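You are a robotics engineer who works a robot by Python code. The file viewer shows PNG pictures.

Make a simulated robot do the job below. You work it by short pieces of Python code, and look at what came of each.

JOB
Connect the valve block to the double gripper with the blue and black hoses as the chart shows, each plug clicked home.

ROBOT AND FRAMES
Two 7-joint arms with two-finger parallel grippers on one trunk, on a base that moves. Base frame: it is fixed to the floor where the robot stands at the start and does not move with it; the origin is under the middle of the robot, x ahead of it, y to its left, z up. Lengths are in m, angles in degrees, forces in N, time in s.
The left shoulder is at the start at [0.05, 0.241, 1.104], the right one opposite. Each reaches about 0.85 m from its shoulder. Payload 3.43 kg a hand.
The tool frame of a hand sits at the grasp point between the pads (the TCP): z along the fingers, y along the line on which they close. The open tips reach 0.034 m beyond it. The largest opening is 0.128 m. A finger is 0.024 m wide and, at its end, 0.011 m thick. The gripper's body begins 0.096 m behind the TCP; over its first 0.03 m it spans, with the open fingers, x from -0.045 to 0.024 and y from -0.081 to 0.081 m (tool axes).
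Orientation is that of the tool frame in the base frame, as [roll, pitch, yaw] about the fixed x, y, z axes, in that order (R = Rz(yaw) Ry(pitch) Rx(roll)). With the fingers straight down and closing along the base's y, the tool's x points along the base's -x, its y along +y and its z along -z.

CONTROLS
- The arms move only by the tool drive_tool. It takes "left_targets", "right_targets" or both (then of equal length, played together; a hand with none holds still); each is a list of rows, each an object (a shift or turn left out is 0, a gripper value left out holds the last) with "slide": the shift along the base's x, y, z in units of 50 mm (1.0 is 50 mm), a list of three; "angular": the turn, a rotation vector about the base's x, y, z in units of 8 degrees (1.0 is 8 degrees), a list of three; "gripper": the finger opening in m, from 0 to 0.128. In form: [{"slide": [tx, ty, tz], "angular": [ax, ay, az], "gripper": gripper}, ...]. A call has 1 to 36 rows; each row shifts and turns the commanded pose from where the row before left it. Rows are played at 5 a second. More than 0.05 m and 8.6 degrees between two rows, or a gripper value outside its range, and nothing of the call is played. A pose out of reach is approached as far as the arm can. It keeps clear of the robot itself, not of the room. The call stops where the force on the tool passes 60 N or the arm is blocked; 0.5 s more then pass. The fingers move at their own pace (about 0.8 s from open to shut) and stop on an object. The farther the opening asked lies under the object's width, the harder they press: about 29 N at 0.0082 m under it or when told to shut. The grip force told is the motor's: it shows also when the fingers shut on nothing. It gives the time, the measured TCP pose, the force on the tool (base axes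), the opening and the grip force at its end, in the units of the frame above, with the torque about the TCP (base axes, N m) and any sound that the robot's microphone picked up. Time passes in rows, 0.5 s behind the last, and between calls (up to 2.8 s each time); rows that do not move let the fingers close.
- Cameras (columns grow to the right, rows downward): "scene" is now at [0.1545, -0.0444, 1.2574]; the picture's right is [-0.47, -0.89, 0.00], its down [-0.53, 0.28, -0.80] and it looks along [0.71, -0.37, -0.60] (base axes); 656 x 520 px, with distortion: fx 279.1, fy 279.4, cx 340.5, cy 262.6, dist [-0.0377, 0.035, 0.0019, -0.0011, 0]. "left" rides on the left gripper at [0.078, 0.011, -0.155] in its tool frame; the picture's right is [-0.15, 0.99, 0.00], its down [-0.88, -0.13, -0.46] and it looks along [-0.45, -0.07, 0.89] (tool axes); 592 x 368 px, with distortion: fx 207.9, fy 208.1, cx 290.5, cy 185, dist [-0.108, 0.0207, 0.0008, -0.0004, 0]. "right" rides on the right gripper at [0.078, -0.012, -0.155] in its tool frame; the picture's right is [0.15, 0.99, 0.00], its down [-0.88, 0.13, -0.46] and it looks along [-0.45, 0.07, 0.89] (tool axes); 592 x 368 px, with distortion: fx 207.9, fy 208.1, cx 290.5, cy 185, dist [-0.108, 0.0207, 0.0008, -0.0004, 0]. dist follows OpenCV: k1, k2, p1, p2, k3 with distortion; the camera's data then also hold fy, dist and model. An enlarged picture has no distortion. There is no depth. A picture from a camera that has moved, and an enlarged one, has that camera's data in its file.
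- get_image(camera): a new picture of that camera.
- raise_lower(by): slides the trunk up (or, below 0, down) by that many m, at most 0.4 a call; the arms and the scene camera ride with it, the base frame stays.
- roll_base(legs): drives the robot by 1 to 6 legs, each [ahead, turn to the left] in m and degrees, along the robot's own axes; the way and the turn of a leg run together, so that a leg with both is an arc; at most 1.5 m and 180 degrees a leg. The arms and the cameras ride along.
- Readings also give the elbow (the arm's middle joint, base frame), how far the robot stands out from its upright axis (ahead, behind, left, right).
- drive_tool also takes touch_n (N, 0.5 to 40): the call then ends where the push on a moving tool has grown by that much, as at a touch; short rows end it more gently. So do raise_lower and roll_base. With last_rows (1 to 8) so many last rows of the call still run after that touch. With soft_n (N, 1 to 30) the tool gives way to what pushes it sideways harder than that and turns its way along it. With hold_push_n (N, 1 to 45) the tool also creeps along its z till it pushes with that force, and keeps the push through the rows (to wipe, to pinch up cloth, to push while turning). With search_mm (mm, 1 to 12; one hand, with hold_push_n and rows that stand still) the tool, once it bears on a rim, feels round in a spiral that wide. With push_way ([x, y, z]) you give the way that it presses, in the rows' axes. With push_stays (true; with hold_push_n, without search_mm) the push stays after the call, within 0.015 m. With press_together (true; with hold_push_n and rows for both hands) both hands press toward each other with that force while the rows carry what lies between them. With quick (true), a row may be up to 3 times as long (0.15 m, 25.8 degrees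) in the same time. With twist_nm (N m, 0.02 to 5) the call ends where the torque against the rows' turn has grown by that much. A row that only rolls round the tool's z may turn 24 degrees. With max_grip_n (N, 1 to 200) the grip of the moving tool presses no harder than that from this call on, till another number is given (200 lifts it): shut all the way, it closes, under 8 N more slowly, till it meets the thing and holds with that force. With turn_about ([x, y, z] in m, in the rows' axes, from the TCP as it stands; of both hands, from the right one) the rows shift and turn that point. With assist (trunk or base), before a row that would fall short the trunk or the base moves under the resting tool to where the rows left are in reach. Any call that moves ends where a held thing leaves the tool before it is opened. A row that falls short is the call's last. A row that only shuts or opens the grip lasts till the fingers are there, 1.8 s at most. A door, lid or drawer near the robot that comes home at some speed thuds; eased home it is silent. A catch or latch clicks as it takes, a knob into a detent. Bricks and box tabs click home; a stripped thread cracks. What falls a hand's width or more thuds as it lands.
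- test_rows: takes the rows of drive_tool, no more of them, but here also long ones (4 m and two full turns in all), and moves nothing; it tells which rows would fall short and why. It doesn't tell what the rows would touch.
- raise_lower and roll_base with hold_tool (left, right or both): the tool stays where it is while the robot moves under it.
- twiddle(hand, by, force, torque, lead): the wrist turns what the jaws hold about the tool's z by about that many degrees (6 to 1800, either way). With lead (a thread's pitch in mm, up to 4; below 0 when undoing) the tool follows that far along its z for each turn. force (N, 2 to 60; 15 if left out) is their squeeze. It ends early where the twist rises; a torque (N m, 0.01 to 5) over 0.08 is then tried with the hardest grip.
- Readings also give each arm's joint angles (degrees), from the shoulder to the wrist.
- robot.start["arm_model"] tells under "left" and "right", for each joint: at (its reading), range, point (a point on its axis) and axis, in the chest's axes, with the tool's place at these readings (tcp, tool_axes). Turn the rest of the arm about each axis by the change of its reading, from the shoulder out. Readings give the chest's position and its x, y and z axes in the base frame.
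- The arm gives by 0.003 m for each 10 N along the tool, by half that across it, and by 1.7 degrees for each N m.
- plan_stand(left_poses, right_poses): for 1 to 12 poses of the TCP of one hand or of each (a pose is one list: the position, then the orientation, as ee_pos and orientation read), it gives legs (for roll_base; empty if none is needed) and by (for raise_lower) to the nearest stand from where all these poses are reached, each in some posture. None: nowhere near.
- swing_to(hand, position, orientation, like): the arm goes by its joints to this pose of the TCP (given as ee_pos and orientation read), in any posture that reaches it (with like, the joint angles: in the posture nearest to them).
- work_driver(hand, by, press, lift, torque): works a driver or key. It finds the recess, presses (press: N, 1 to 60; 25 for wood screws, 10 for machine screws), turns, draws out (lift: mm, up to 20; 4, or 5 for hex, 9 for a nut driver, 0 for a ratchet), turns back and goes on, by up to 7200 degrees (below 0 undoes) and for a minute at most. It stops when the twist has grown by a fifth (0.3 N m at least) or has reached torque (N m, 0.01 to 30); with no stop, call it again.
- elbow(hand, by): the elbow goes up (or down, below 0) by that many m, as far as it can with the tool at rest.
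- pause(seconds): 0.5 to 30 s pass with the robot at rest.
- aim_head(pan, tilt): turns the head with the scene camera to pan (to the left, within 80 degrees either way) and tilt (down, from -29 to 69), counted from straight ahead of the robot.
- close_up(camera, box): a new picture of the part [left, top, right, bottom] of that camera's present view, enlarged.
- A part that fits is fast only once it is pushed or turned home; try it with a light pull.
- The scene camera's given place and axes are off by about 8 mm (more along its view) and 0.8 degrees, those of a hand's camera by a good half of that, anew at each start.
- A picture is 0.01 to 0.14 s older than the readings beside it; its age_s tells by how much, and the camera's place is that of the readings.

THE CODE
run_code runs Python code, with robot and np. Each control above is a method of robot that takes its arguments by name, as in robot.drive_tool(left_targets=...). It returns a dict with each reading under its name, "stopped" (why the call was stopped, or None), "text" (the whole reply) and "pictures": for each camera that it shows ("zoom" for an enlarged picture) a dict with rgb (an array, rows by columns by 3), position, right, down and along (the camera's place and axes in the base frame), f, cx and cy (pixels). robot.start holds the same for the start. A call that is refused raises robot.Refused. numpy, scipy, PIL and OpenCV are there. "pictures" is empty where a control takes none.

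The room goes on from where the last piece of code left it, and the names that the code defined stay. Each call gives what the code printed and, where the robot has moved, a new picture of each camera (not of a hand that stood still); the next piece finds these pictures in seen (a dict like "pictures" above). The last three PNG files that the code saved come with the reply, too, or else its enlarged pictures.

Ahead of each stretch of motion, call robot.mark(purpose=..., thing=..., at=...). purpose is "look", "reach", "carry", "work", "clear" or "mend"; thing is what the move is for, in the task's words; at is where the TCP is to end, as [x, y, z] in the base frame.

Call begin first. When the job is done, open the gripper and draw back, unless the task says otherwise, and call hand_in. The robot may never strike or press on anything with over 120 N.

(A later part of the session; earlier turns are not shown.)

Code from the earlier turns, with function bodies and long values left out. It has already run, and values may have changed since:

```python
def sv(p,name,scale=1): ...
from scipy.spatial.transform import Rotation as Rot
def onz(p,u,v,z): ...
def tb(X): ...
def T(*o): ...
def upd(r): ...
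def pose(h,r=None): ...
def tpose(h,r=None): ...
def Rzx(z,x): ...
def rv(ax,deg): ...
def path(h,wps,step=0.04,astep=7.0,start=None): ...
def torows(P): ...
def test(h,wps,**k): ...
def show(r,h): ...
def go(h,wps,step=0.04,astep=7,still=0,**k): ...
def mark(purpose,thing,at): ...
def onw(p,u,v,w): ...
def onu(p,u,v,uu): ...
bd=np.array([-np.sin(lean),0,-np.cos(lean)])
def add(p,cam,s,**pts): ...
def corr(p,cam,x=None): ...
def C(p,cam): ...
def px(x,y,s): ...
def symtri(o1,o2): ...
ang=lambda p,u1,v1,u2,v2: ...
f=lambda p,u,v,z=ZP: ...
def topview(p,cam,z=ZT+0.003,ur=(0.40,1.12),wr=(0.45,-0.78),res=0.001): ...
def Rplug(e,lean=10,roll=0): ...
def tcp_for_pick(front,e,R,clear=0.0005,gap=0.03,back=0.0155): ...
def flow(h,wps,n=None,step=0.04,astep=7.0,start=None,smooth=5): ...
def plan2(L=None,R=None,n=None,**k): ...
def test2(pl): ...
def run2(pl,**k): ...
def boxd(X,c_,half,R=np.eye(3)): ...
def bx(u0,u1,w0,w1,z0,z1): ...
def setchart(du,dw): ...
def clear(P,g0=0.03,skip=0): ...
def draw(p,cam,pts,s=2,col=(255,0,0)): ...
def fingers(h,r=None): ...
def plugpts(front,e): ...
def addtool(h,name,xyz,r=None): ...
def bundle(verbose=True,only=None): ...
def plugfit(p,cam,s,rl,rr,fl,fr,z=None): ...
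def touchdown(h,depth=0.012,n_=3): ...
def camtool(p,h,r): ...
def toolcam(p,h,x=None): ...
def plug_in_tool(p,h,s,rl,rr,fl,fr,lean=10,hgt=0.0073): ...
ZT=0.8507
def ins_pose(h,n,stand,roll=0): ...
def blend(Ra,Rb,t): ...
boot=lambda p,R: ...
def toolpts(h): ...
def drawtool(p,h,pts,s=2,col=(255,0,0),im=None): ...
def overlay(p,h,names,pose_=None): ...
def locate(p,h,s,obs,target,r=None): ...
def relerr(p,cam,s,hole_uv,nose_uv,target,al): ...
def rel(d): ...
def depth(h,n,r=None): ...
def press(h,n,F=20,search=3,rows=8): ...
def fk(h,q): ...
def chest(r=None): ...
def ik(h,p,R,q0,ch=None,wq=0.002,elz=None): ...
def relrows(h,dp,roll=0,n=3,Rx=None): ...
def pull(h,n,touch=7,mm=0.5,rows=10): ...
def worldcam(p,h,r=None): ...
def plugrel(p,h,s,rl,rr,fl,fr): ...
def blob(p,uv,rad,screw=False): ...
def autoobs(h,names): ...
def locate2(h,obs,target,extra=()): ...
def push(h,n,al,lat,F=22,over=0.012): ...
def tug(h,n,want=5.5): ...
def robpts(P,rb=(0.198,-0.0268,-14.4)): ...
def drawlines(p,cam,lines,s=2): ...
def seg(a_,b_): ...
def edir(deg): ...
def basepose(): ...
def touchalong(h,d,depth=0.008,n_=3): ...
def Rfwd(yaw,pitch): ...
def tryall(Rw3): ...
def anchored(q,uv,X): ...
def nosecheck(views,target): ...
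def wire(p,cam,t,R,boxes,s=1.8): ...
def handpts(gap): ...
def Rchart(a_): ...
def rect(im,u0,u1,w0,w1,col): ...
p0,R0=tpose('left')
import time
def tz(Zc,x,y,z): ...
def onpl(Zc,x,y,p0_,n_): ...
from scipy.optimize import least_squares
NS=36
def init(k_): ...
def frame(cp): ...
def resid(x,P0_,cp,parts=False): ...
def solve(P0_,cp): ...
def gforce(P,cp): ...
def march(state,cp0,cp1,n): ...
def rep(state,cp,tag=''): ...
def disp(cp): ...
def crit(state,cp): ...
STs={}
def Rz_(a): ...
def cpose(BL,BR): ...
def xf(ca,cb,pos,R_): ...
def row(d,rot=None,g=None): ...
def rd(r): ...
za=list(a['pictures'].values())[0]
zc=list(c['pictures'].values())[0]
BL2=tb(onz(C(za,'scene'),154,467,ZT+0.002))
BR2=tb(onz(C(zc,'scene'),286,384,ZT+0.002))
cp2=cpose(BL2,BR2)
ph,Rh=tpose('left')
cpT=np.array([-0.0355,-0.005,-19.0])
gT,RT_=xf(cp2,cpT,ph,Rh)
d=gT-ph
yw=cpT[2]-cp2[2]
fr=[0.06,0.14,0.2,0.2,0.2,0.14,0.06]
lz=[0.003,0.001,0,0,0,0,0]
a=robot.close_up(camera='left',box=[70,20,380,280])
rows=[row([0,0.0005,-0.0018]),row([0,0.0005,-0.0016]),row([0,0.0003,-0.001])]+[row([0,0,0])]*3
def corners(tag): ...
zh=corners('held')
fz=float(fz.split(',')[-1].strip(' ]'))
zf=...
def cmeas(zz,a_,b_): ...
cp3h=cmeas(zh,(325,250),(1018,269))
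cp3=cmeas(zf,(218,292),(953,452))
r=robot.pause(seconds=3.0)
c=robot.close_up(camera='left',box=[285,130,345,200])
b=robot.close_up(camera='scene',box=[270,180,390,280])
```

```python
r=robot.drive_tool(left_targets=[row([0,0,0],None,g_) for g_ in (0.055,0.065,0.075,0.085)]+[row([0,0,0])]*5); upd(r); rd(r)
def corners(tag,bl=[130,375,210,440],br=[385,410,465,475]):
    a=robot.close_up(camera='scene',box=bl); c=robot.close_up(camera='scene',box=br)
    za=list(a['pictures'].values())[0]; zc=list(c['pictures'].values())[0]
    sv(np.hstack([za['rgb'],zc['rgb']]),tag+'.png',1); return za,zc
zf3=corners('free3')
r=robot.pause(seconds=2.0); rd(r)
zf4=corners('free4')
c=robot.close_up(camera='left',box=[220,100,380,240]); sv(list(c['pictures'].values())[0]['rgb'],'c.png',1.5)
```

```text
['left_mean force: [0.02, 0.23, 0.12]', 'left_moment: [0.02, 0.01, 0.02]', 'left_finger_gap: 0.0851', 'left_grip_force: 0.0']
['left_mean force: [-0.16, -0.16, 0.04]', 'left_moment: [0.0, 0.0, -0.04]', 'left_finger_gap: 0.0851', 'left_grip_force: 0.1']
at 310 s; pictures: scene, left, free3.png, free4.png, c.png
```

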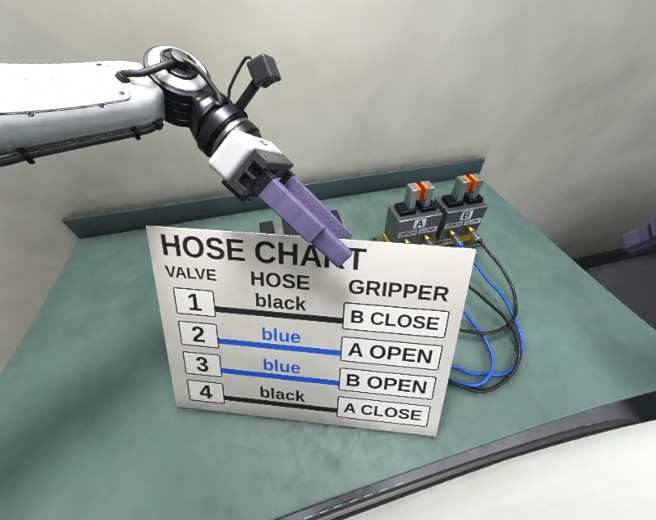

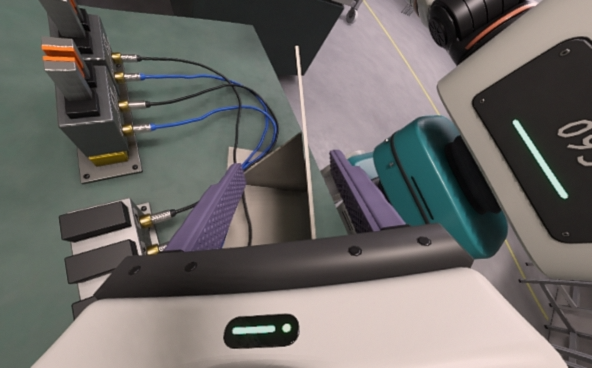

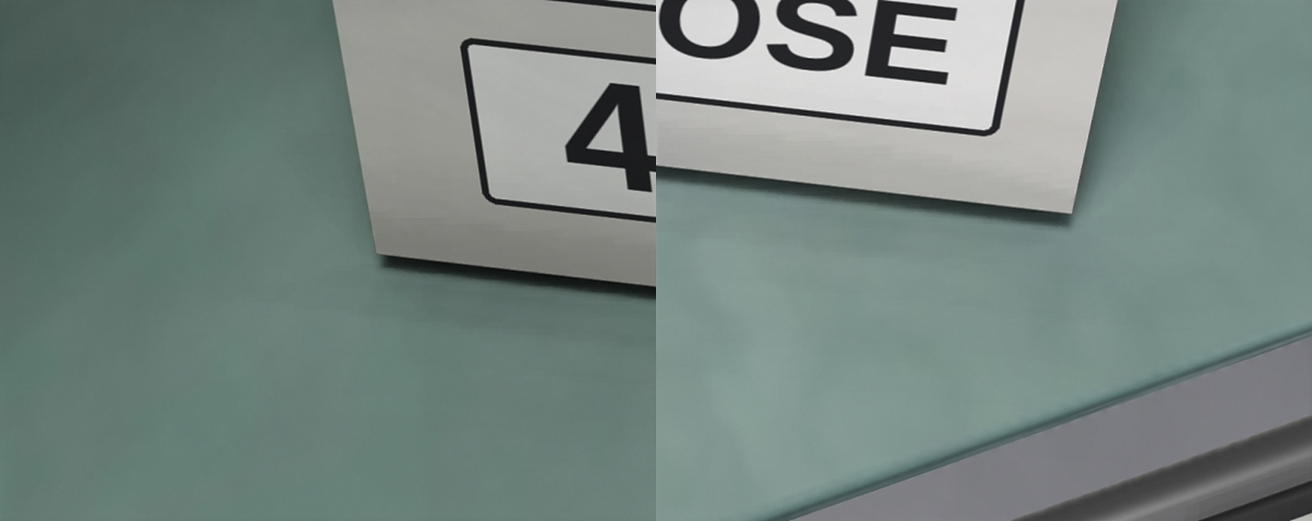

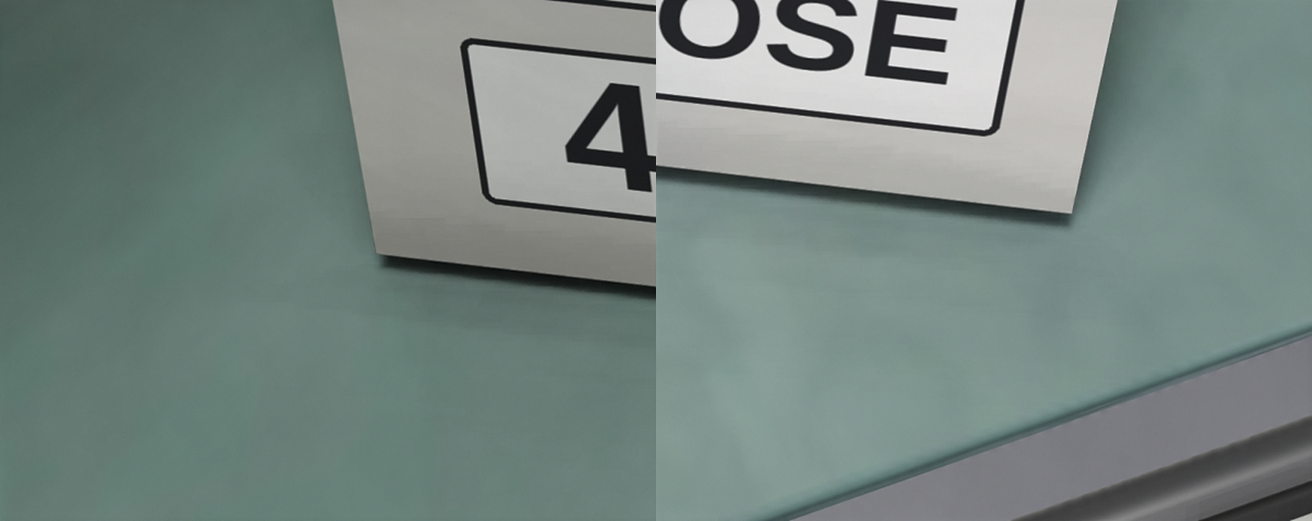

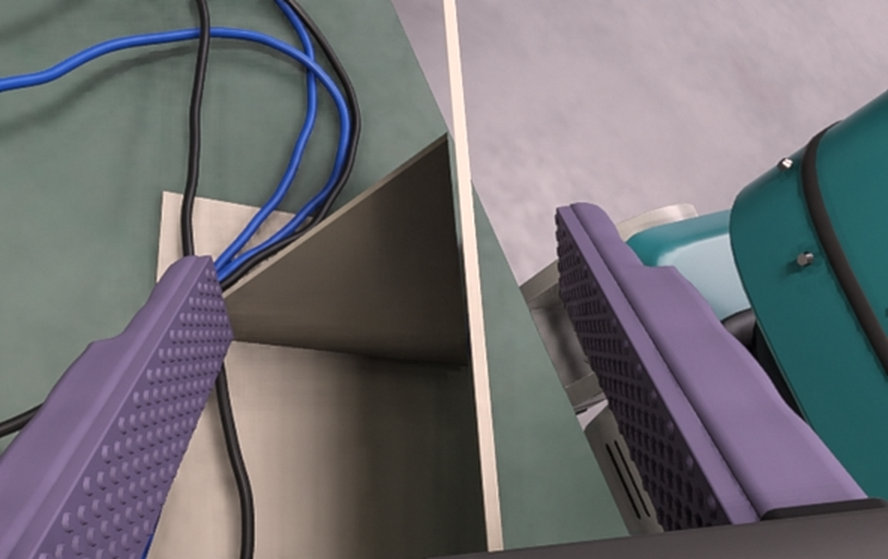

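```python
cp4=cmeas(zf4,(376,254),(1072,214)); print(cp4,disp(cp4[0]))
cpn=cp4[0]
sN=march(STs[(-0.036,0.0,-20)],np.array([-0.036,0,-20.]),cpn,2); rep(sN,cpn,'now')
sH=march(STs[(-0.036,0.0,-20)],np.array([-0.036,0,-20.]),cp3h[0],1); rep(sH,cp3h[0],'slid from')
def resid2(x,P0_,cp,h):
    r_=resid(x,P0_,cp)
    P=P0_.copy(); P[1:-1]=x.reshape(-1,3)
    o,eu,ew=frame(cp); lw=(P[:,:2]-o)@ew; lz=P[:,2]-ZT
    i=np.where((lw[:-1]>0.083)&(lw[1:]<=0.083))[0][0]; t=(lw[i]-0.083)/(lw[i]-lw[i+1])
    return np.r_[r_,(lz[i]+t*(lz[i+1]-lz[i])-h)*np.sqrt(2e3)]
def solve2(P0_,cp,h):
    s_=least_squares(resid2,P0_[1:-1].ravel(),args=(P0_,cp,h),method='lm',xtol=1e-10,ftol=1e-13,max_nfev=12000)
    P=P0_.copy(); P[1:-1]=s_.x.reshape(-1,3); return P
def gforce2(P,cp,h):
    x=P[1:-1].ravel(); f=[]
    E=lambda c_: 0.5*np.sum(resid2(x,P,c_,h)[-(NS+4):]**2)
    for i,h_ in enumerate((1e-6,1e-6,1e-4)):
        d_=np.zeros(3); d_[i]=h_; f.append(-(E(cp+d_)-E(cp-d_))/(2*h_))
    f[2]*=180/np.pi
    rr_=resid2(x,P,cp,h)
    Nn=-rr_[-(NS+4)]*np.sqrt(2e3)   # force of the gusset on the hose, normal
    Fz_h=-rr_[-1]*np.sqrt(2e3)+0.29*Nn  # upward force on the hose
    return np.array(f),Fz_h
cpq=cp3h[0]; st=dict(sH)
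for h_ in (0.04,0.07,0.10,0.13,0.16):
    st={k_:solve2(P,cpq,h_) for k_,P in st.items()}
    out={k_:gforce2(P,cpq,h_) for k_,P in st.items()}
    F=sum(v[0] for v in out.values()); Fz=sum(v[1] for v in out.values())
    print(h_,'F',F.round(2),'down',round(Fz,2),'crit',np.sqrt(F[0]**2+F[1]**2+(F[2]/0.23)**2).round(2),{k_:(round(float(np.hypot(*v[0][:2])),2),round(float(v[1]),2)) for k_,v in out.items()})
```

```text
(array([ -0.0505,   0.0158, -21.6913]), array([0.6145, 0.1436, 0.8527]), array([ 0.4569, -0.2468,  0.8527])) [0.067, 0.0543, 0.0529, 0.0547]
now [ -0.051   0.016 -21.691] F [-0.912  1.01  -0.111] crit 1.444 {'1': [-0.28, 0.16], '2': [-0.27, 0.27], '3': [-0.25, 0.28], '4': [-0.11, 0.31]}
slid from [ -0.035  -0.004 -18.407] F [-1.237  1.032 -0.151] crit 1.74 {'1': [-0.33, 0.14], '2': [-0.27, 0.11], '3': [-0.39, 0.31], '4': [-0.25, 0.47]}
0.04 F [-1.46  1.23 -0.17] down 0.39 crit 2.05 {'1': (0.35, 0.13), '2': (0.53, 0.15), '3': (0.51, 0.09), '4': (0.56, 0.01)}
0.07 F [-1.37  1.19 -0.16] down 0.64 crit 1.95 {'1': (0.34, 0.17), '2': (0.54, 0.1), '3': (0.48, 0.18), '4': (0.5, 0.2)}
0.1 F [-1.23  0.98 -0.16] down 0.62 crit 1.71 {'1': (0.33, 0.14), '2': (0.44, 0.03), '3': (0.42, 0.22), '4': (0.39, 0.24)}
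0.13 F [-1.15  0.64 -0.16] down 0.67 crit 1.49 {'1': (0.3, 0.12), '2': (0.36, 0.04), '3': (0.34, 0.21), '4': (0.32, 0.3)}
0.16 F [-1.06  0.33 -0.17] down 0.69 crit 1.34 {'1': (0.26, 0.1), '2': (0.3, 0.07), '3': (0.29, 0.21), '4': (0.27, 0.3)}
at 310 s; pictures: none, as the robot has not moved
```

```python
st0=robot.start['pictures']['scene']
sv(st0['rgb'],'start.png',2)
for nm in ('P0','P1','P2','P3','P4','P5','P6','P7','z1','z2','z3','z4','z5','z6','z7','z8','z9'):
    v=globals()[nm]
    if isinstance(v,dict) and 'rgb' in v: print(nm,'pic',np.round(v['position'],3),v['rgb'].shape,round(v['f']))
    elif isinstance(v,dict): print(nm,{k_:np.round(x['position'],3).tolist() for k_,x in v.items() if isinstance(x,dict) and 'position' in x})
    else: print(nm,type(v))
r=robot.get_image(camera='scene'); sv(r['pictures']['scene']['rgb'],'now.png',2); pnow=r['pictures']['scene']
```

```text
P0 {'scene': [0.154, -0.044, 1.257], 'right': [0.236, -0.322, 1.399], 'left': [0.227, -0.008, 1.342]}
P1 {'scene': [0.341, -0.101, 1.375], 'right': [0.347, -0.396, 1.52], 'left': [0.416, -0.089, 1.463]}
P2 {'scene': [0.341, -0.101, 1.376], 'right': [0.347, -0.396, 1.52], 'left': [0.763, 0.184, 1.129]}
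P3 {'scene': [0.341, -0.101, 1.373], 'right': [0.348, -0.395, 1.52], 'left': [0.797, -0.194, 1.304]}
P4 {'scene': [0.341, -0.101, 1.373], 'right': [0.348, -0.396, 1.52], 'left': [0.761, -0.246, 1.259]}
P5 {'scene': [0.341, -0.101, 1.373], 'right': [0.348, -0.396, 1.52], 'left': [0.856, 0.132, 1.258]}
P6 {'scene': [0.341, -0.101, 1.374], 'right': [0.326, -0.545, 1.074], 'left': [0.449, -0.054, 1.074]}
P7 {'scene': [0.387, -0.187, 1.361], 'right': [0.284, -0.614, 1.224], 'left': [0.475, -0.028, 1.289]}
z1 pic [ 0.154 -0.044  1.257] (521, 656, 3) 1191
z2 pic [ 0.154 -0.044  1.257] (521, 656, 3) 1293
z3 pic [ 0.154 -0.044  1.257] (521, 656, 3) 696
z4 pic [ 0.341 -0.101  1.375] (521, 656, 3) 1518
z5 pic [ 0.341 -0.101  1.376] (521, 656, 3) 1803
z6 pic [ 0.341 -0.101  1.373] (521, 656, 3) 1611
z7 pic [ 0.341 -0.101  1.373] (521, 656, 3) 1605
z8 pic [ 0.341 -0.101  1.373] (521, 656, 3) 1820
z9 pic [ 0.341 -0.101  1.374] (521, 656, 3) 1786
at 310 s; pictures: start.png, now.png
```

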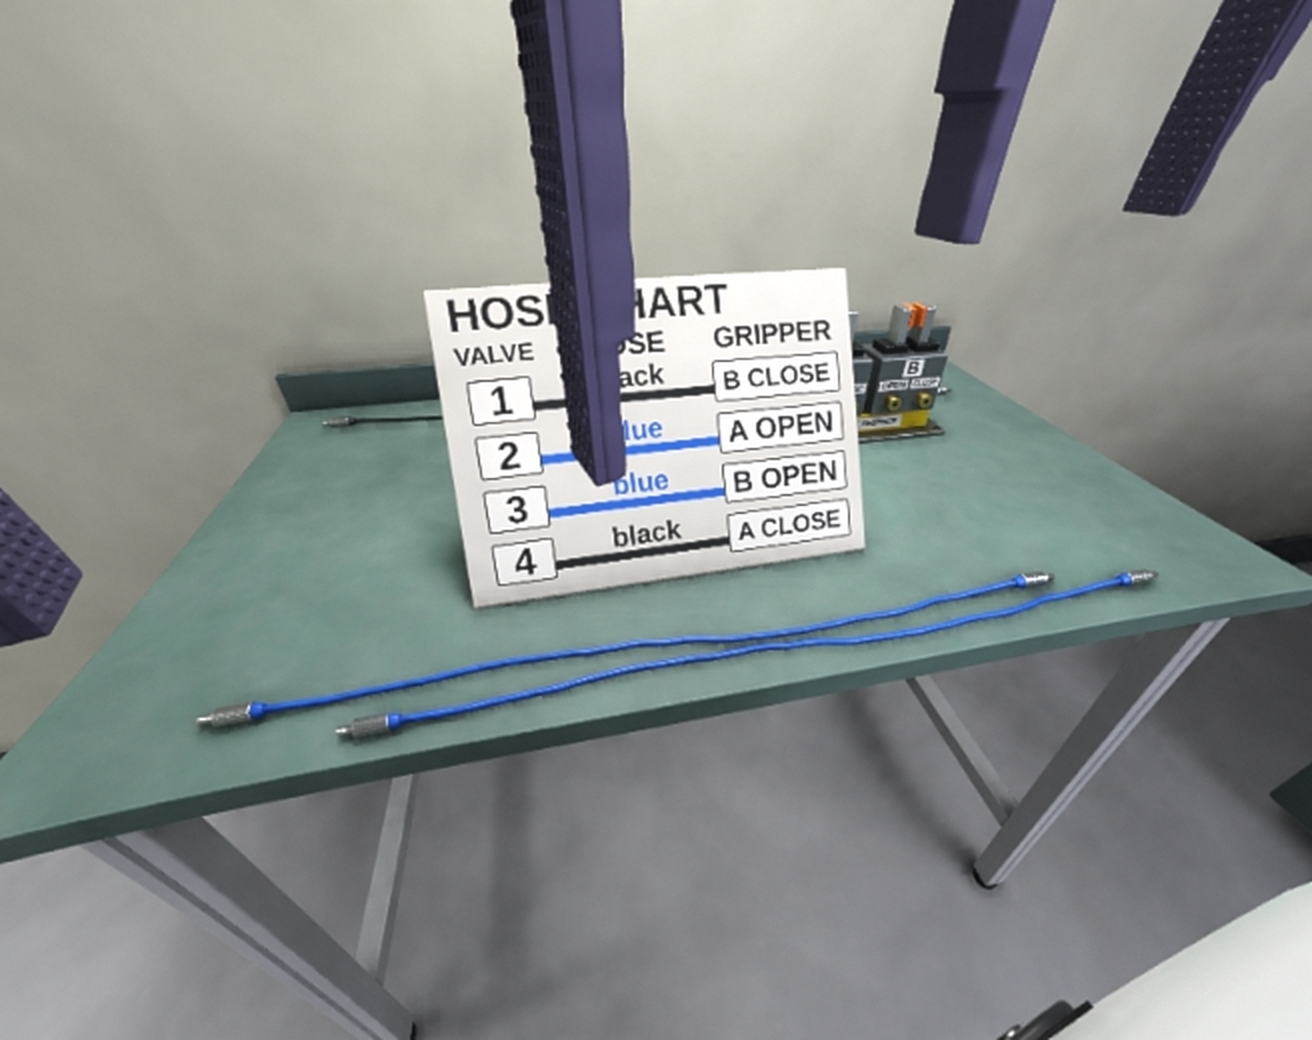

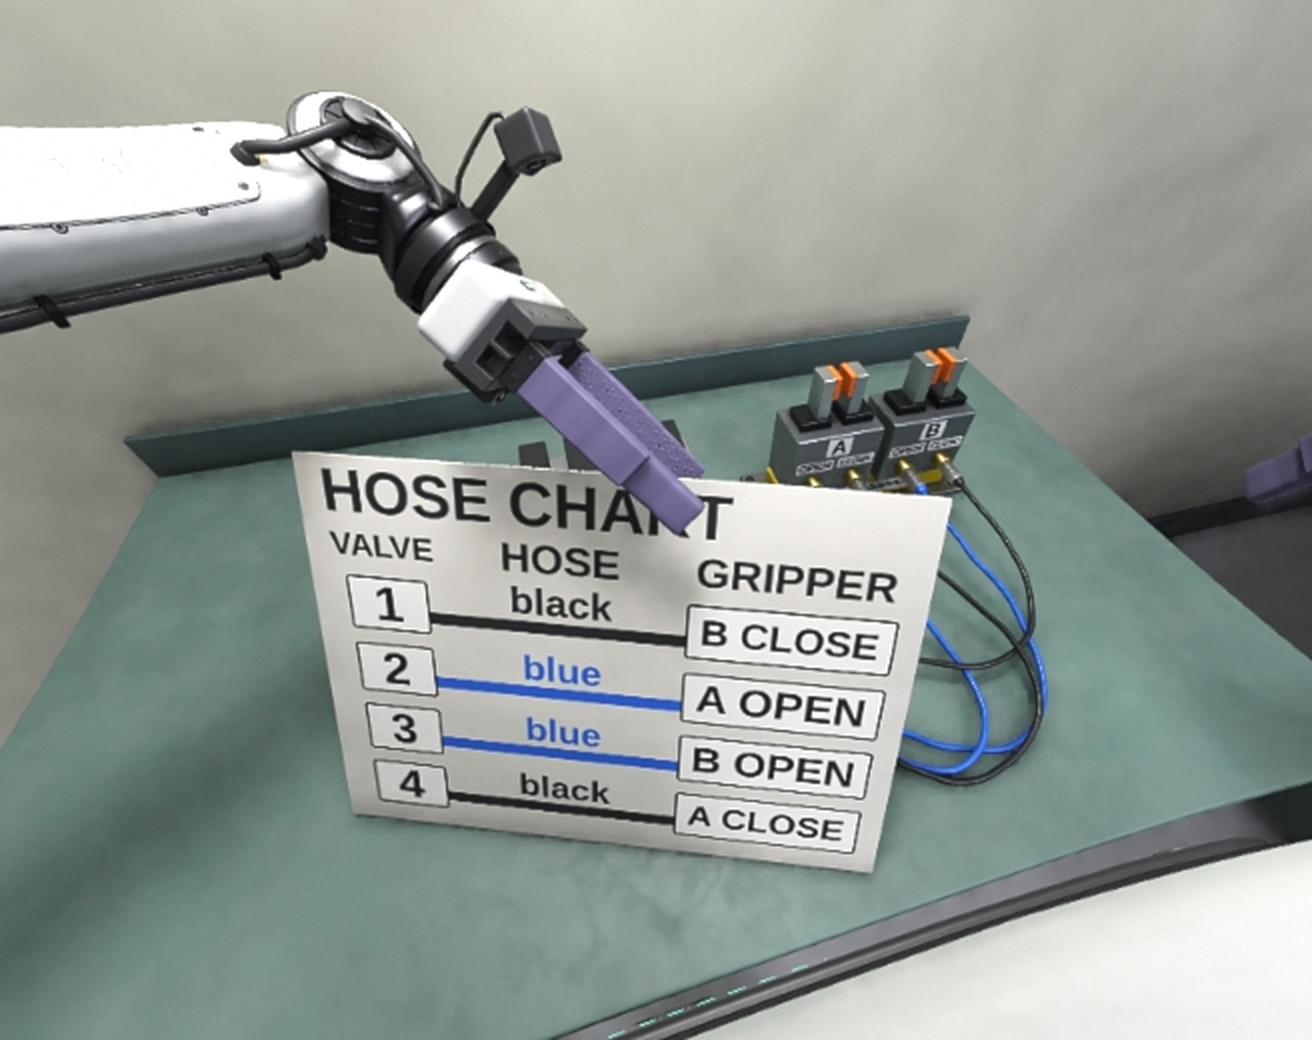

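```python
S0_=C(st0,'scene'); SN_=C(pnow,'scene')
for nm,a_,b_,z_ in (('upstand foot L',(290,411),(158,477),ZT),('socket G4',(925,402),(941,461),0.911),('socket G3',(894,404),(905,468),0.911)):
    print(nm,tb(onz(S0_,a_[0]/2,a_[1]/2,z_)).round(4),tb(onz(SN_,b_[0]/2,b_[1]/2,z_)).round(4))
print('chart start',tb(onz(S0_,474/2,607/2,ZT+0.002)),tb(onz(S0_,863.5/2,548/2,ZT+0.002)))
print('top start',tb(onz(S0_,424.5/2,291/2,1.1143)),tb(onz(S0_,845/2,268/2,1.1143)))
print('top now',tb(onz(SN_,292/2,452/2,1.1143)),tb(onz(SN_,951/2,498/2,1.1143)))
o,e1,e2=frame(cpn); print('pred top now',o+0.15*e1+0.42*e2,o+0.15*e1)
t0=time.time()
for yaw,du,dw in ((-22,-0.041,-0.004),(-22,-0.043,-0.008),(-24,-0.041,-0.008),(-24,-0.043,-0.010),(-26,-0.041,-0.011),(-26,-0.043,-0.013),(-18,-0.044,0.0),(-24,-0.042,0.0)):
    cp=np.array([du,dw,yaw]); s_=march(STs[(-0.040,-0.008,-24)],np.array([-0.040,-0.008,-24]),cp,1); F,cr=crit(s_,cp)
    print(cp,F.round(2),round(cr,2),disp(cp))
```

```text
upstand foot L [1.1169 0.4272 0.8507] [1.116  0.4264 0.8507]
socket G4 [ 0.7959 -0.5125  0.911 ] [ 0.8063 -0.5156  0.911 ]
socket G3 [ 0.7995 -0.4649  0.911 ] [ 0.8072 -0.4673  0.911 ]
chart start [0.5837 0.1073 0.8527] [ 0.5787 -0.3116  0.8527]
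top start [0.7283 0.1035 1.1143] [ 0.725  -0.3123  1.1143]
top now [0.752  0.0856 1.1143] [ 0.5968 -0.3017  1.1143]
pred top now [0.7534 0.087 ] [ 0.5962 -0.3025]
[ -0.041  -0.004 -22.   ] [-1.07  0.97 -0.14] 1.56 [0.0463, 0.0397, 0.0412, 0.0514]
[ -0.043  -0.008 -22.   ] [-1.08  0.92 -0.14] 1.54 [0.0453, 0.0415, 0.0437, 0.0551]
[ -0.041  -0.008 -24.   ] [-1.02  0.93 -0.13] 1.5 [0.0447, 0.0392, 0.0418, 0.055]
[ -0.043  -0.01  -24.   ] [-1.03  0.9  -0.14] 1.49 [0.0449, 0.0413, 0.0441, 0.0578]
[ -0.041  -0.011 -26.   ] [-0.99  0.91 -0.14] 1.47 [0.0437, 0.039, 0.0424, 0.0584]
[ -0.043  -0.013 -26.   ] [-1.    0.88 -0.14] 1.46 [0.0438, 0.0412, 0.0449, 0.0612]
[ -0.044   0.    -18.   ] [-1.13  1.   -0.13] 1.62 [0.049, 0.0434, 0.044, 0.0498]
[ -0.042   0.    -24.   ] [-1.01  0.91 -0.13] 1.48 [0.0512, 0.041, 0.042, 0.0519]
at 310 s; pictures: none, as the robot has not moved
```

```python
ph,Rh=tpose('left')
gN,RN=xf(cp3h[0],cpn,ph,Rh)
ewn=Rz_(cpn[2]-0.29)@np.array([0,1,0.])
gN=gN-ewn*((gN-ph)@ewn)*0.6; gN[2]=1.1093
Lc=C(robot.get_image(camera='left')['pictures']['left'],'left')
for (x,y) in ((297,47),(303,133),(313,230)):
    q=tb(onz(Lc,x,y,1.1143)); print(q.round(4),'off the new pad plane',round((q-gN)@RN[:,1],4))
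cpT=np.array([-0.039,-0.011,-24.0]); cpO=np.array([-0.033,-0.020,-23.0]); print(disp(cpT))
gT,RT_=xf(cpn,cpT,gN,RN); gO,RO=xf(cpn,cpO,gN,RN)
print(gN,gO,gT)
test('left',[(gN,RN,0.045),(gO,RO),(gT,RT_)])
mark('mend','chart',gT)
dr=Rot.from_matrix(RN@Rh.T).as_rotvec(degrees=True); d=gN-ph
rows=[row(d/2,dr/2,0.06),row(d/2,dr/2,0.035),row([0,0,0],None,0.02),row([0,0,0],None,0.0),row([0,0,0]),row([0,0,0])]
r=robot.drive_tool(left_targets=rows); upd(r)
print(r['stopped'],tpose('left')[0]); rd(r)
zg=corners('grip')
```

```text
[ 0.597  -0.3001  1.1143] off the new pad plane 0.0007
[ 0.6479 -0.1802  1.1143] off the new pad plane -0.0017
[ 0.6801 -0.0953  1.1143] off the new pad plane -0.0003
[0.0412, 0.0373, 0.0405, 0.0551]
[ 0.6635 -0.128   1.1093] [ 0.6801 -0.1647  1.1093] [ 0.6734 -0.1564  1.1093]
4 every row is in reach
None [ 0.6632 -0.1265  1.1096]
['left_mean force: [-0.09, 0.21, 0.03]', 'left_moment: [0.08, 0.11, -0.03]', 'left_finger_gap: 0.0031', 'left_grip_force: 29.3']
at 312 s; pictures: scene, left, grip.png
```

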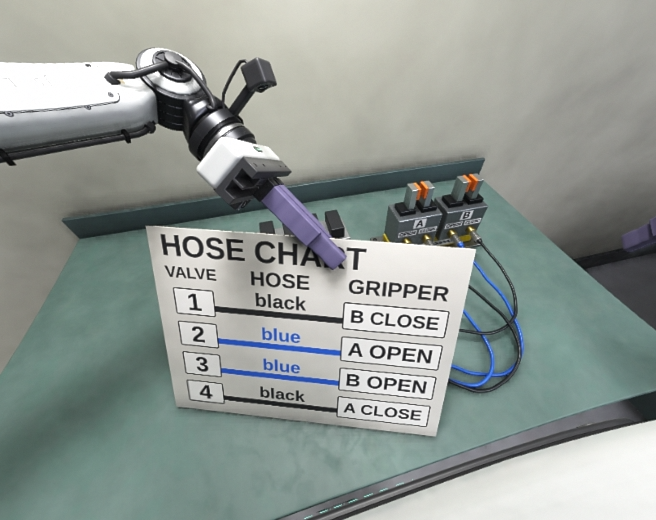

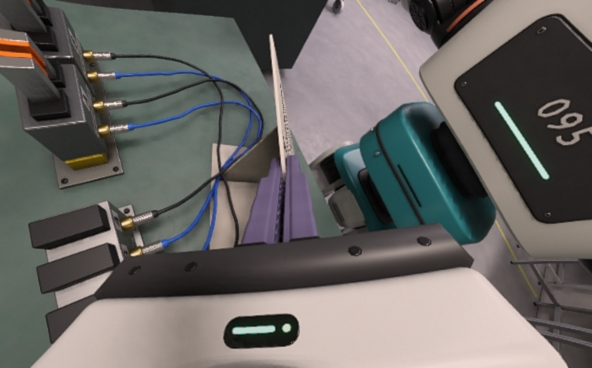

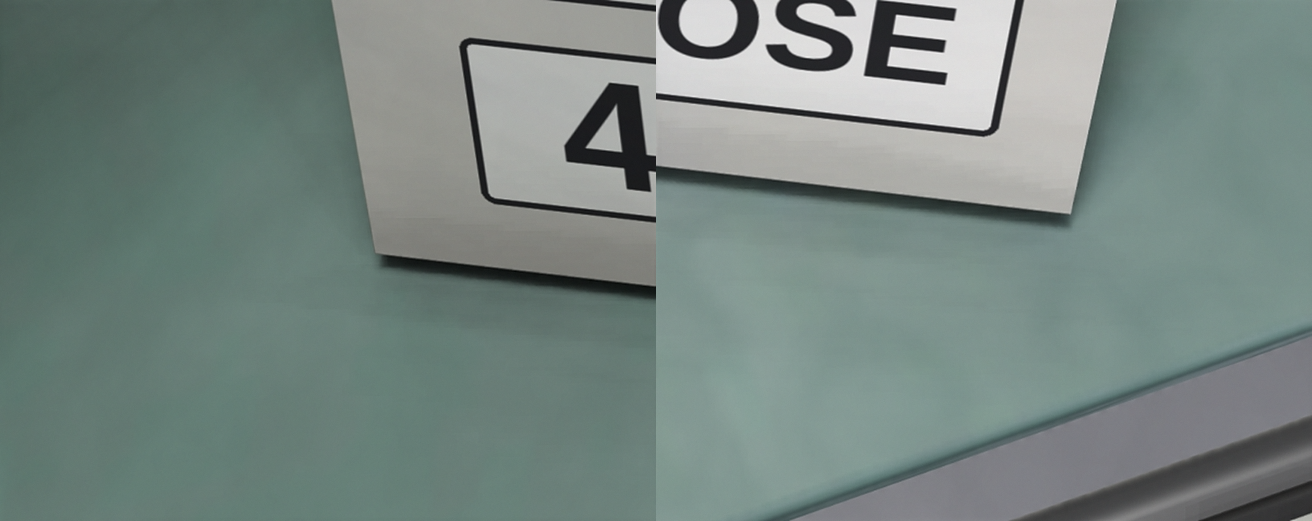

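```python
ph,Rh=tpose('left'); g4=(ph.copy(),Rh.copy())
gT,RT_=xf(cpn,cpT,ph,Rh); gO,RO=xf(cpn,cpO,ph,Rh)
d1=gO-ph; y1=cpO[2]-cpn[2]; d2=gT-gO; y2=cpT[2]-cpO[2]
rows=[row(d1*f_+np.array([0,0,z_]),[0,0,y1*f_]) for f_,z_ in zip((0.08,0.22,0.3,0.27,0.13),(0.003,0.001,0,0,0))]
rows+=[row([0,0,0])]+[row(d2*f_,[0,0,y2*f_]) for f_ in (0.3,0.4,0.3)]+[row([0,0,0])]*6
r=robot.drive_tool(left_targets=rows); upd(r)
print(r['stopped'],tpose('left')[0],gT); rd(r)
zh2=corners('hover',bl=[170,355,250,420],br=[400,400,480,465])
a=robot.close_up(camera='left',box=[70,20,380,280]); sv(list(a['pictures'].values())[0]['rgb'],'a.png',1.8)
```

```text
None [ 0.6743 -0.1566  1.1141] [ 0.6731 -0.1549  1.1096]
['left_mean force: [-0.39, 1.03, -3.09]', 'left_moment: [0.11, -0.02, -0.07]', 'left_finger_gap: 0.0031', 'left_grip_force: 28.3']
at 315 s; pictures: scene, left, hover.png, a.png
```

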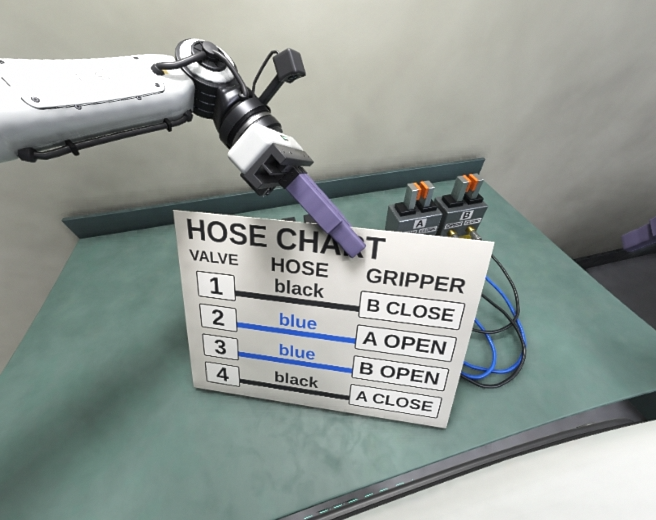

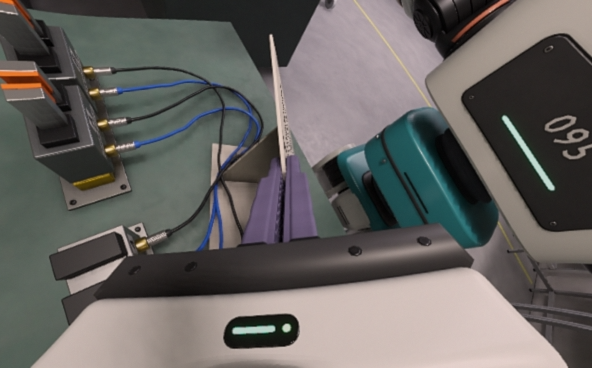

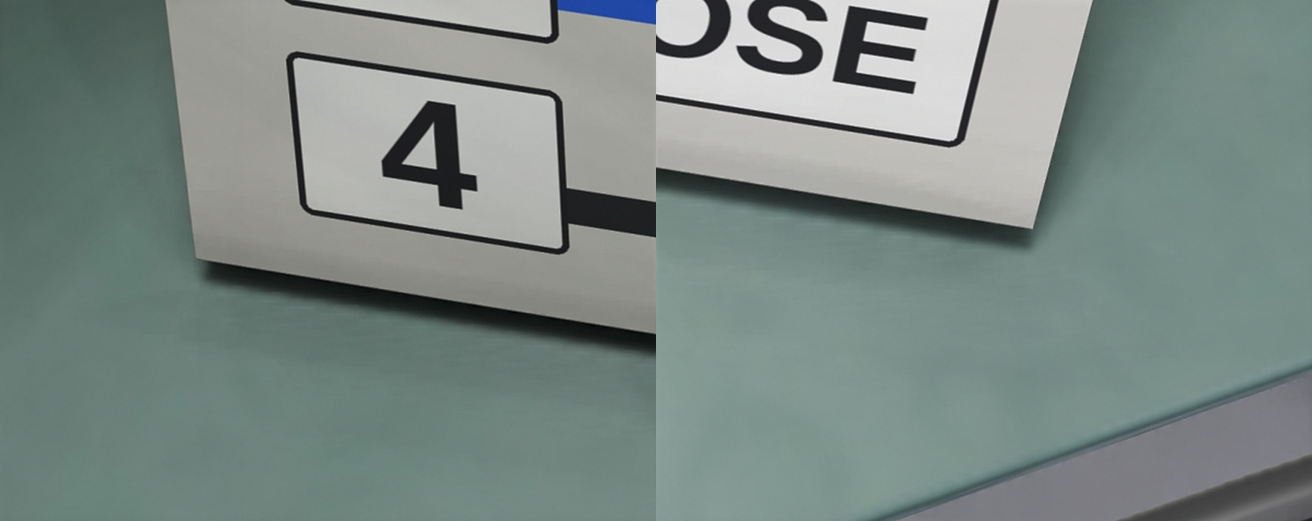

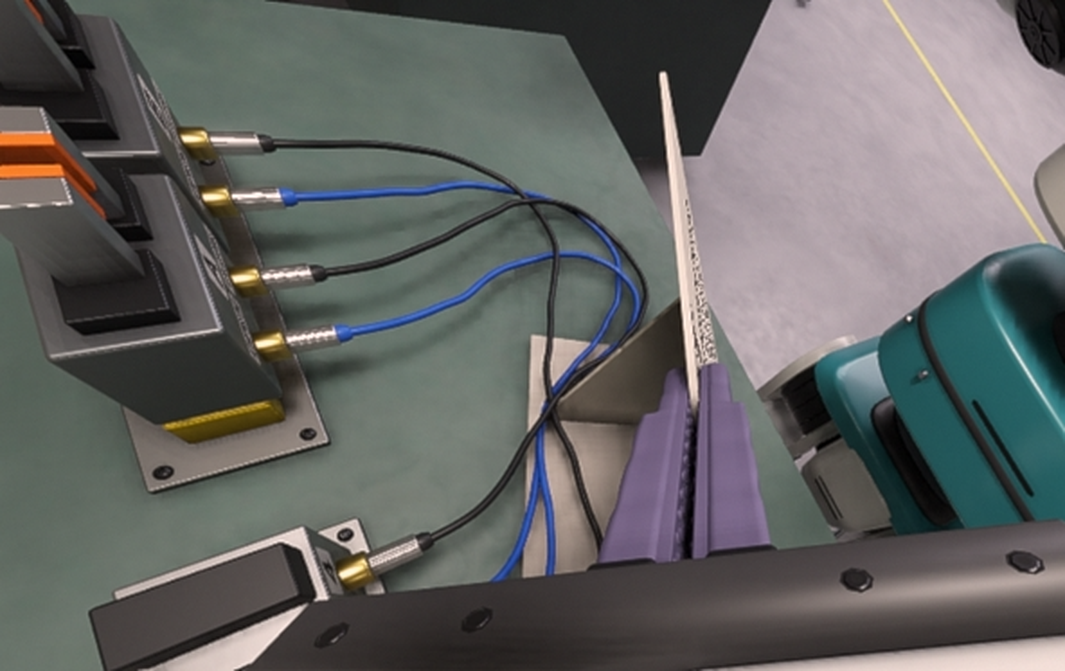

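```python
rows=[row([0,0.0002,-0.0018]),row([0,0.0002,-0.0017]),row([0,0,-0.0011])]+[row([0,0,0])]*4
r=robot.drive_tool(left_targets=rows); upd(r)
print(r['stopped'],tpose('left')[0]); rd(r)
BLb=[170,355,250,420]; BRb=[400,400,480,465]
zd=corners('down',bl=BLb,br=BRb)
fz=float([l for l in r['text'].split('\n') if l.startswith('left_mean')][0].split(',')[-1].strip(' ]'))
if fz>-1.0:
    r=robot.drive_tool(left_targets=[row([0,0,0],None,0.0075)]+[row([0,0,0])]*3+[row([0,0,0],None,0.011)]+[row([0,0,0])]*4); upd(r); rd(r)
    ze=corners('loose',bl=BLb,br=BRb)
    c=robot.close_up(camera='left',box=[255,125,315,195]); sv(list(c['pictures'].values())[0]['rgb'],'c.png',1.5)
```

```text
None [ 0.6736 -0.1541  1.1094]
['left_mean force: [-0.05, 1.19, -1.78]', 'left_moment: [0.1, 0.06, -0.11]', 'left_finger_gap: 0.0031', 'left_grip_force: 29.0']
at 317 s; pictures: scene, left, down.png
```

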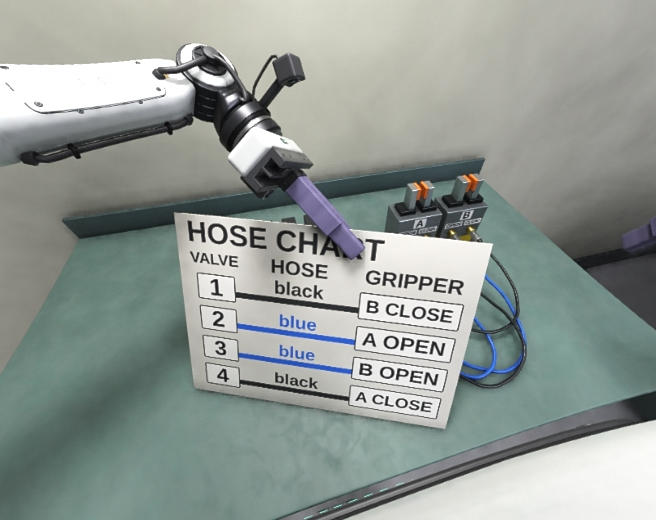

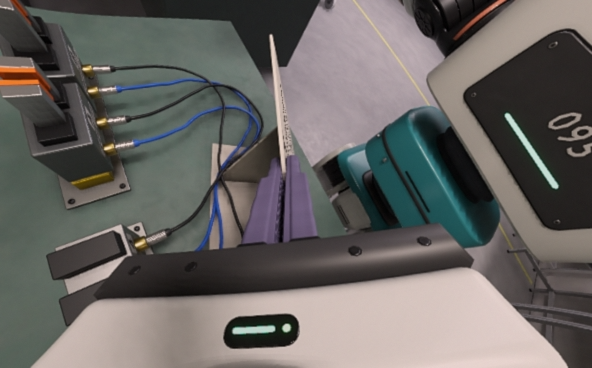

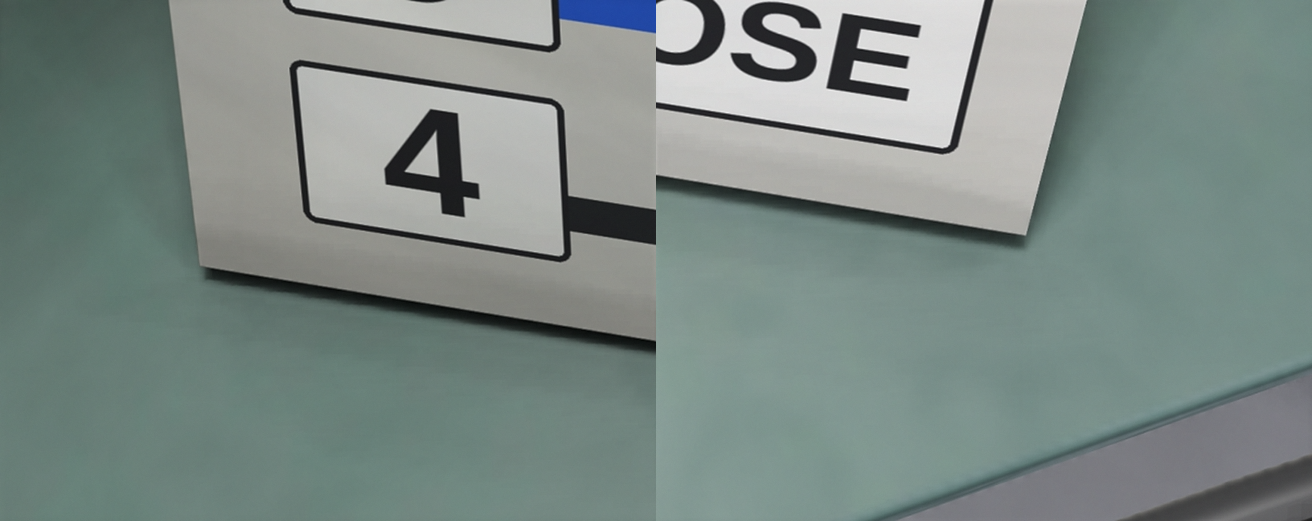

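```python
cpD=cmeas(zd,(201,266),(1026,235)); print(cpD,disp(cpD[0]))
r=robot.drive_tool(left_targets=[row([0,0,-0.0008])]+[row([0,0,0])]*3); upd(r); rd(r)
r=robot.drive_tool(left_targets=[row([0,0,0],None,0.0075)]+[row([0,0,0])]*3+[row([0,0,0],None,0.011)]+[row([0,0,0])]*4); upd(r); rd(r)
ze=corners('loose',bl=BLb,br=BRb)
c=robot.close_up(camera='left',box=[255,125,315,195]); sv(list(c['pictures'].values())[0]['rgb'],'c.png',1.5)
```

```text
(array([ -0.0386,  -0.0109, -24.2812]), array([0.6368, 0.1169, 0.8527]), array([ 0.4618, -0.2658,  0.8527])) [0.0411, 0.0369, 0.0401, 0.055]
['left_mean force: [-0.18, 0.68, -0.89]', 'left_moment: [0.12, 0.01, -0.08]', 'left_finger_gap: 0.0031', 'left_grip_force: 28.8']
['left_mean force: [0.11, 0.13, 0.06]', 'left_moment: [0.03, 0.01, -0.04]', 'left_finger_gap: 0.0104', 'left_grip_force: 0.0']
at 320 s; pictures: scene, left, loose.png, c.png
```

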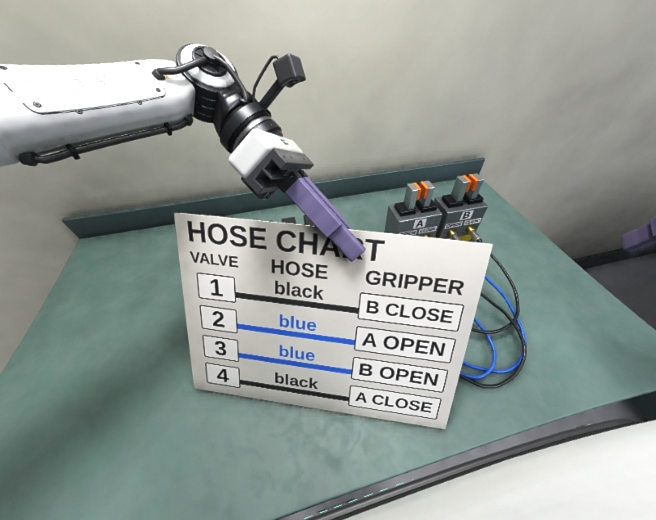

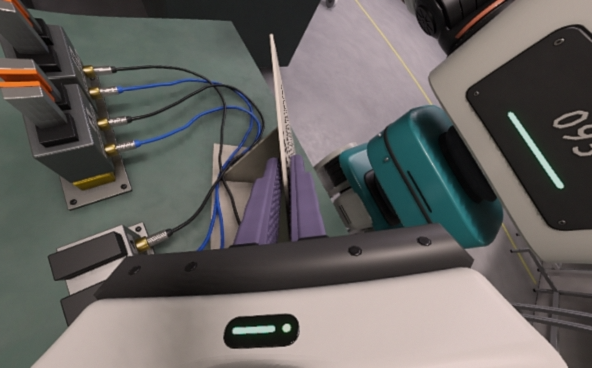

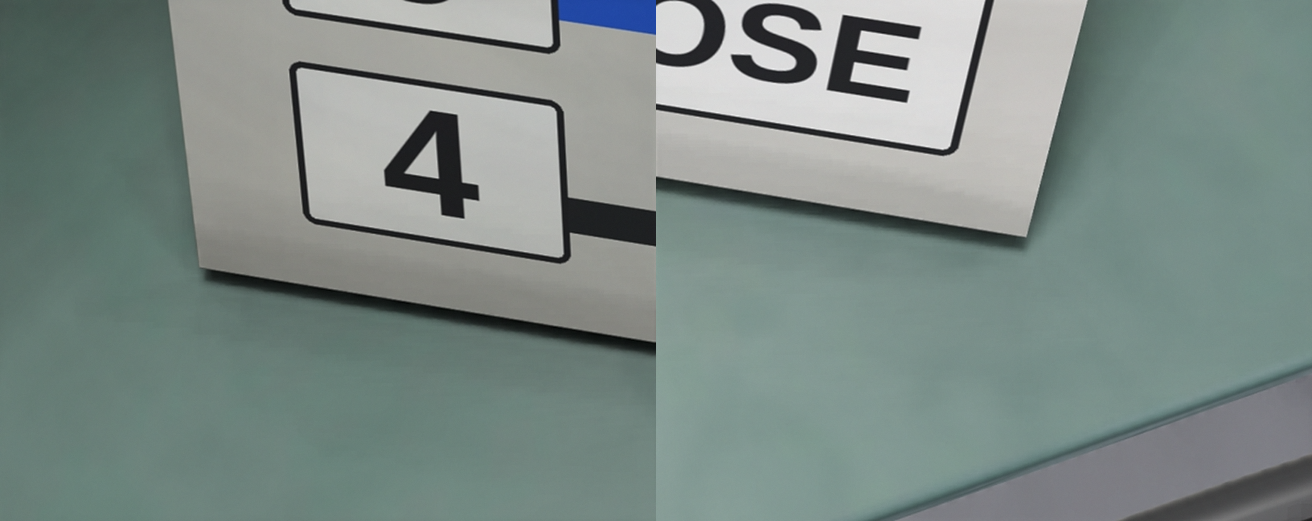

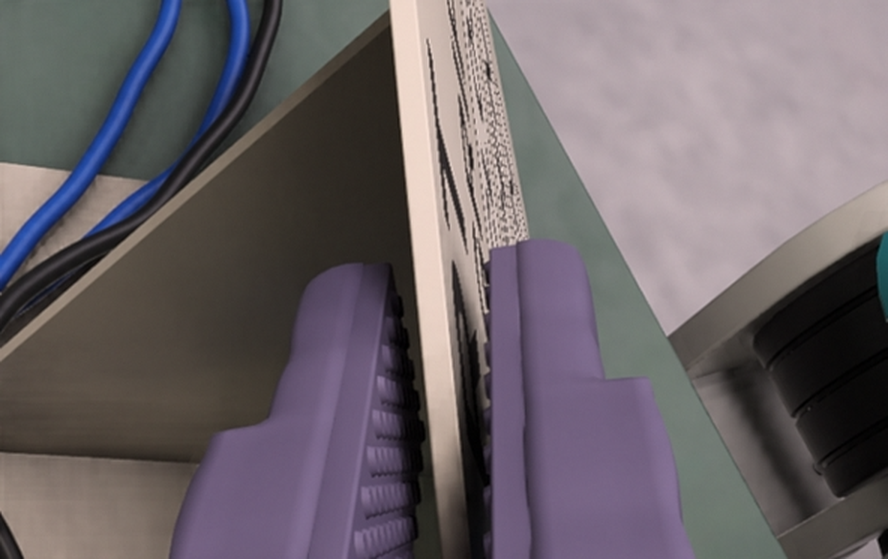

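```python
ph,Rh=tpose('left')
bdT=Rz_(-24.3)@bd
o0=ph-0.006*bdT
o1=ph-0.06*bdT
o2=np.array([0.715,-0.08,1.20])
o3=np.array([0.68,0.10,1.21])
Rmid=Rz_(8)@Rh
wps=[(o0,Rh,0.035,0.006),(o1,Rh,0.05,0.02),(o2,Rmid,0.05,0.035),(o3,R0,0.05,0.04)]
t_=test('left',wps)
mark('clear','chart',o3)
if 'every row is in reach' in t_['text']:
    r=go('left',wps,still=2); rd(r)
    zq=corners('after',bl=BLb,br=BRb)
```

```text
12 every row is in reach
left tcp [0.6802 0.1022 1.2079] z [-0.344 -0.73  -0.591] x [ 0.362 -0.684  0.633] F [-1.   0.  -0.4] M [-0.01  0.03  0.01] gap 0.0508 grip 0.1 q [114.0, 55.6, -101.5, 88.5, -23.9, 88.3, -39.7] elbow [0.506 0.422 1.294] stopped None
   > left joints allow a turn about the tool's z of: [150.0, -230.0]
   > stops so far: 1
['left_mean force: [0.27, 0.47, -0.25]', 'left_moment: [0.0, 0.03, 0.01]', 'left_finger_gap: 0.0508', 'left_grip_force: 0.1']
at 323 s; pictures: scene, left, after.png
```

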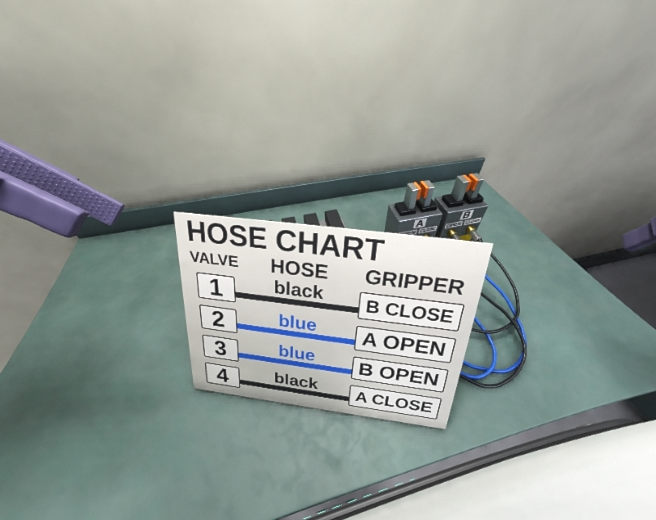

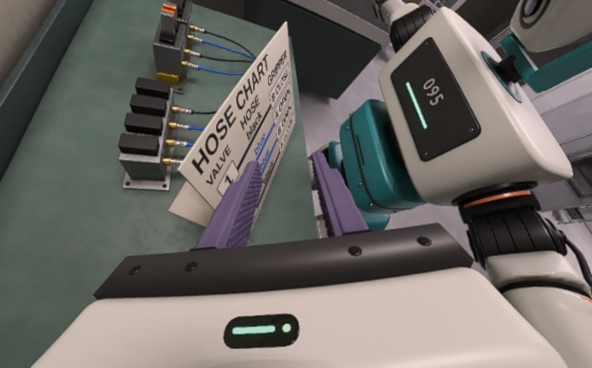

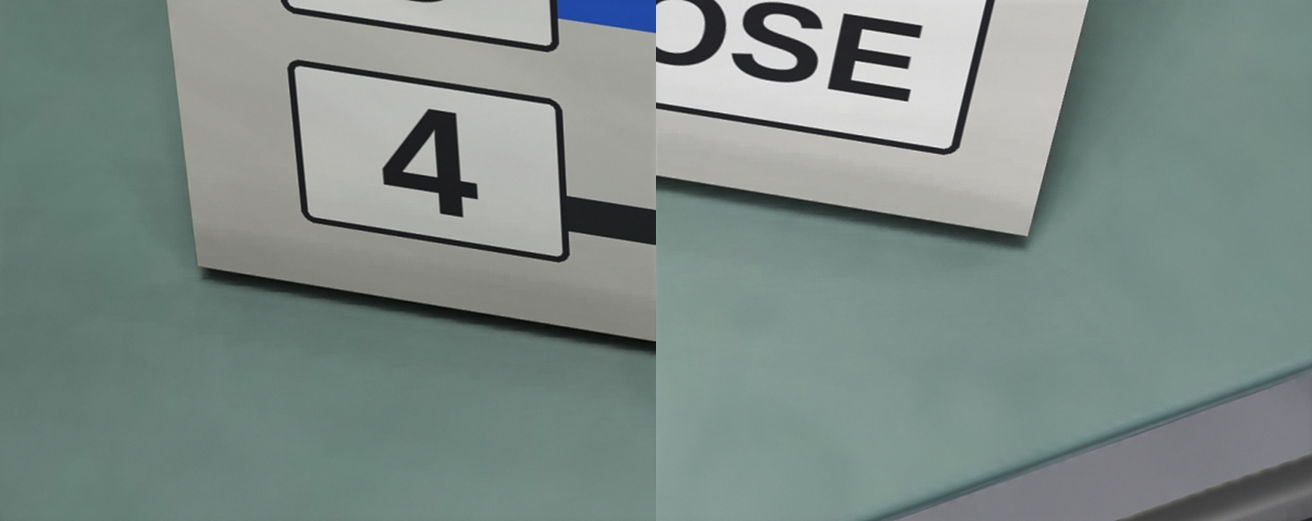

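```python
r=robot.pause(seconds=5.0); print([l for l in r['text'].split('\n') if any(k in l for k in ('mean','sound','time'))])
zq2=corners('after2',bl=BLb,br=BRb)
cpF=cmeas(zq2,(199,266),(1028,236)); print(cpF,disp(cpF[0]))
a=robot.close_up(camera='left',box=[140,100,225,175]); A1=list(a['pictures'].values())[0]['rgb']
b=robot.close_up(camera='left',box=[160,10,245,85]); B1=list(b['pictures'].values())[0]['rgb']
sv(np.hstack([A1,B1]),'plugsL.png',1.3)
c=robot.close_up(camera='right',box=[335,140,460,215]); C1=list(c['pictures'].values())[0]['rgb']
d_=robot.close_up(camera='right',box=[480,110,592,180]); D1=list(d_['pictures'].values())[0]['rgb']
hh=min(C1.shape[0],D1.shape[0]); sv(np.hstack([C1[:hh],D1[:hh]]),'plugsR.png',1.3)
```

```text
['time: 328.3', 'left_mean force: [0.04, -0.06, 0.04]', 'right_mean force: [-0.01, 0.09, 0.02]']
(array([ -0.039 ,  -0.0109, -24.2896]), array([0.6365, 0.117 , 0.8527]), array([ 0.4614, -0.2658,  0.8527])) [0.0414, 0.0373, 0.0405, 0.0553]
at 328 s; pictures: scene, after2.png, plugsL.png, plugsR.png
```

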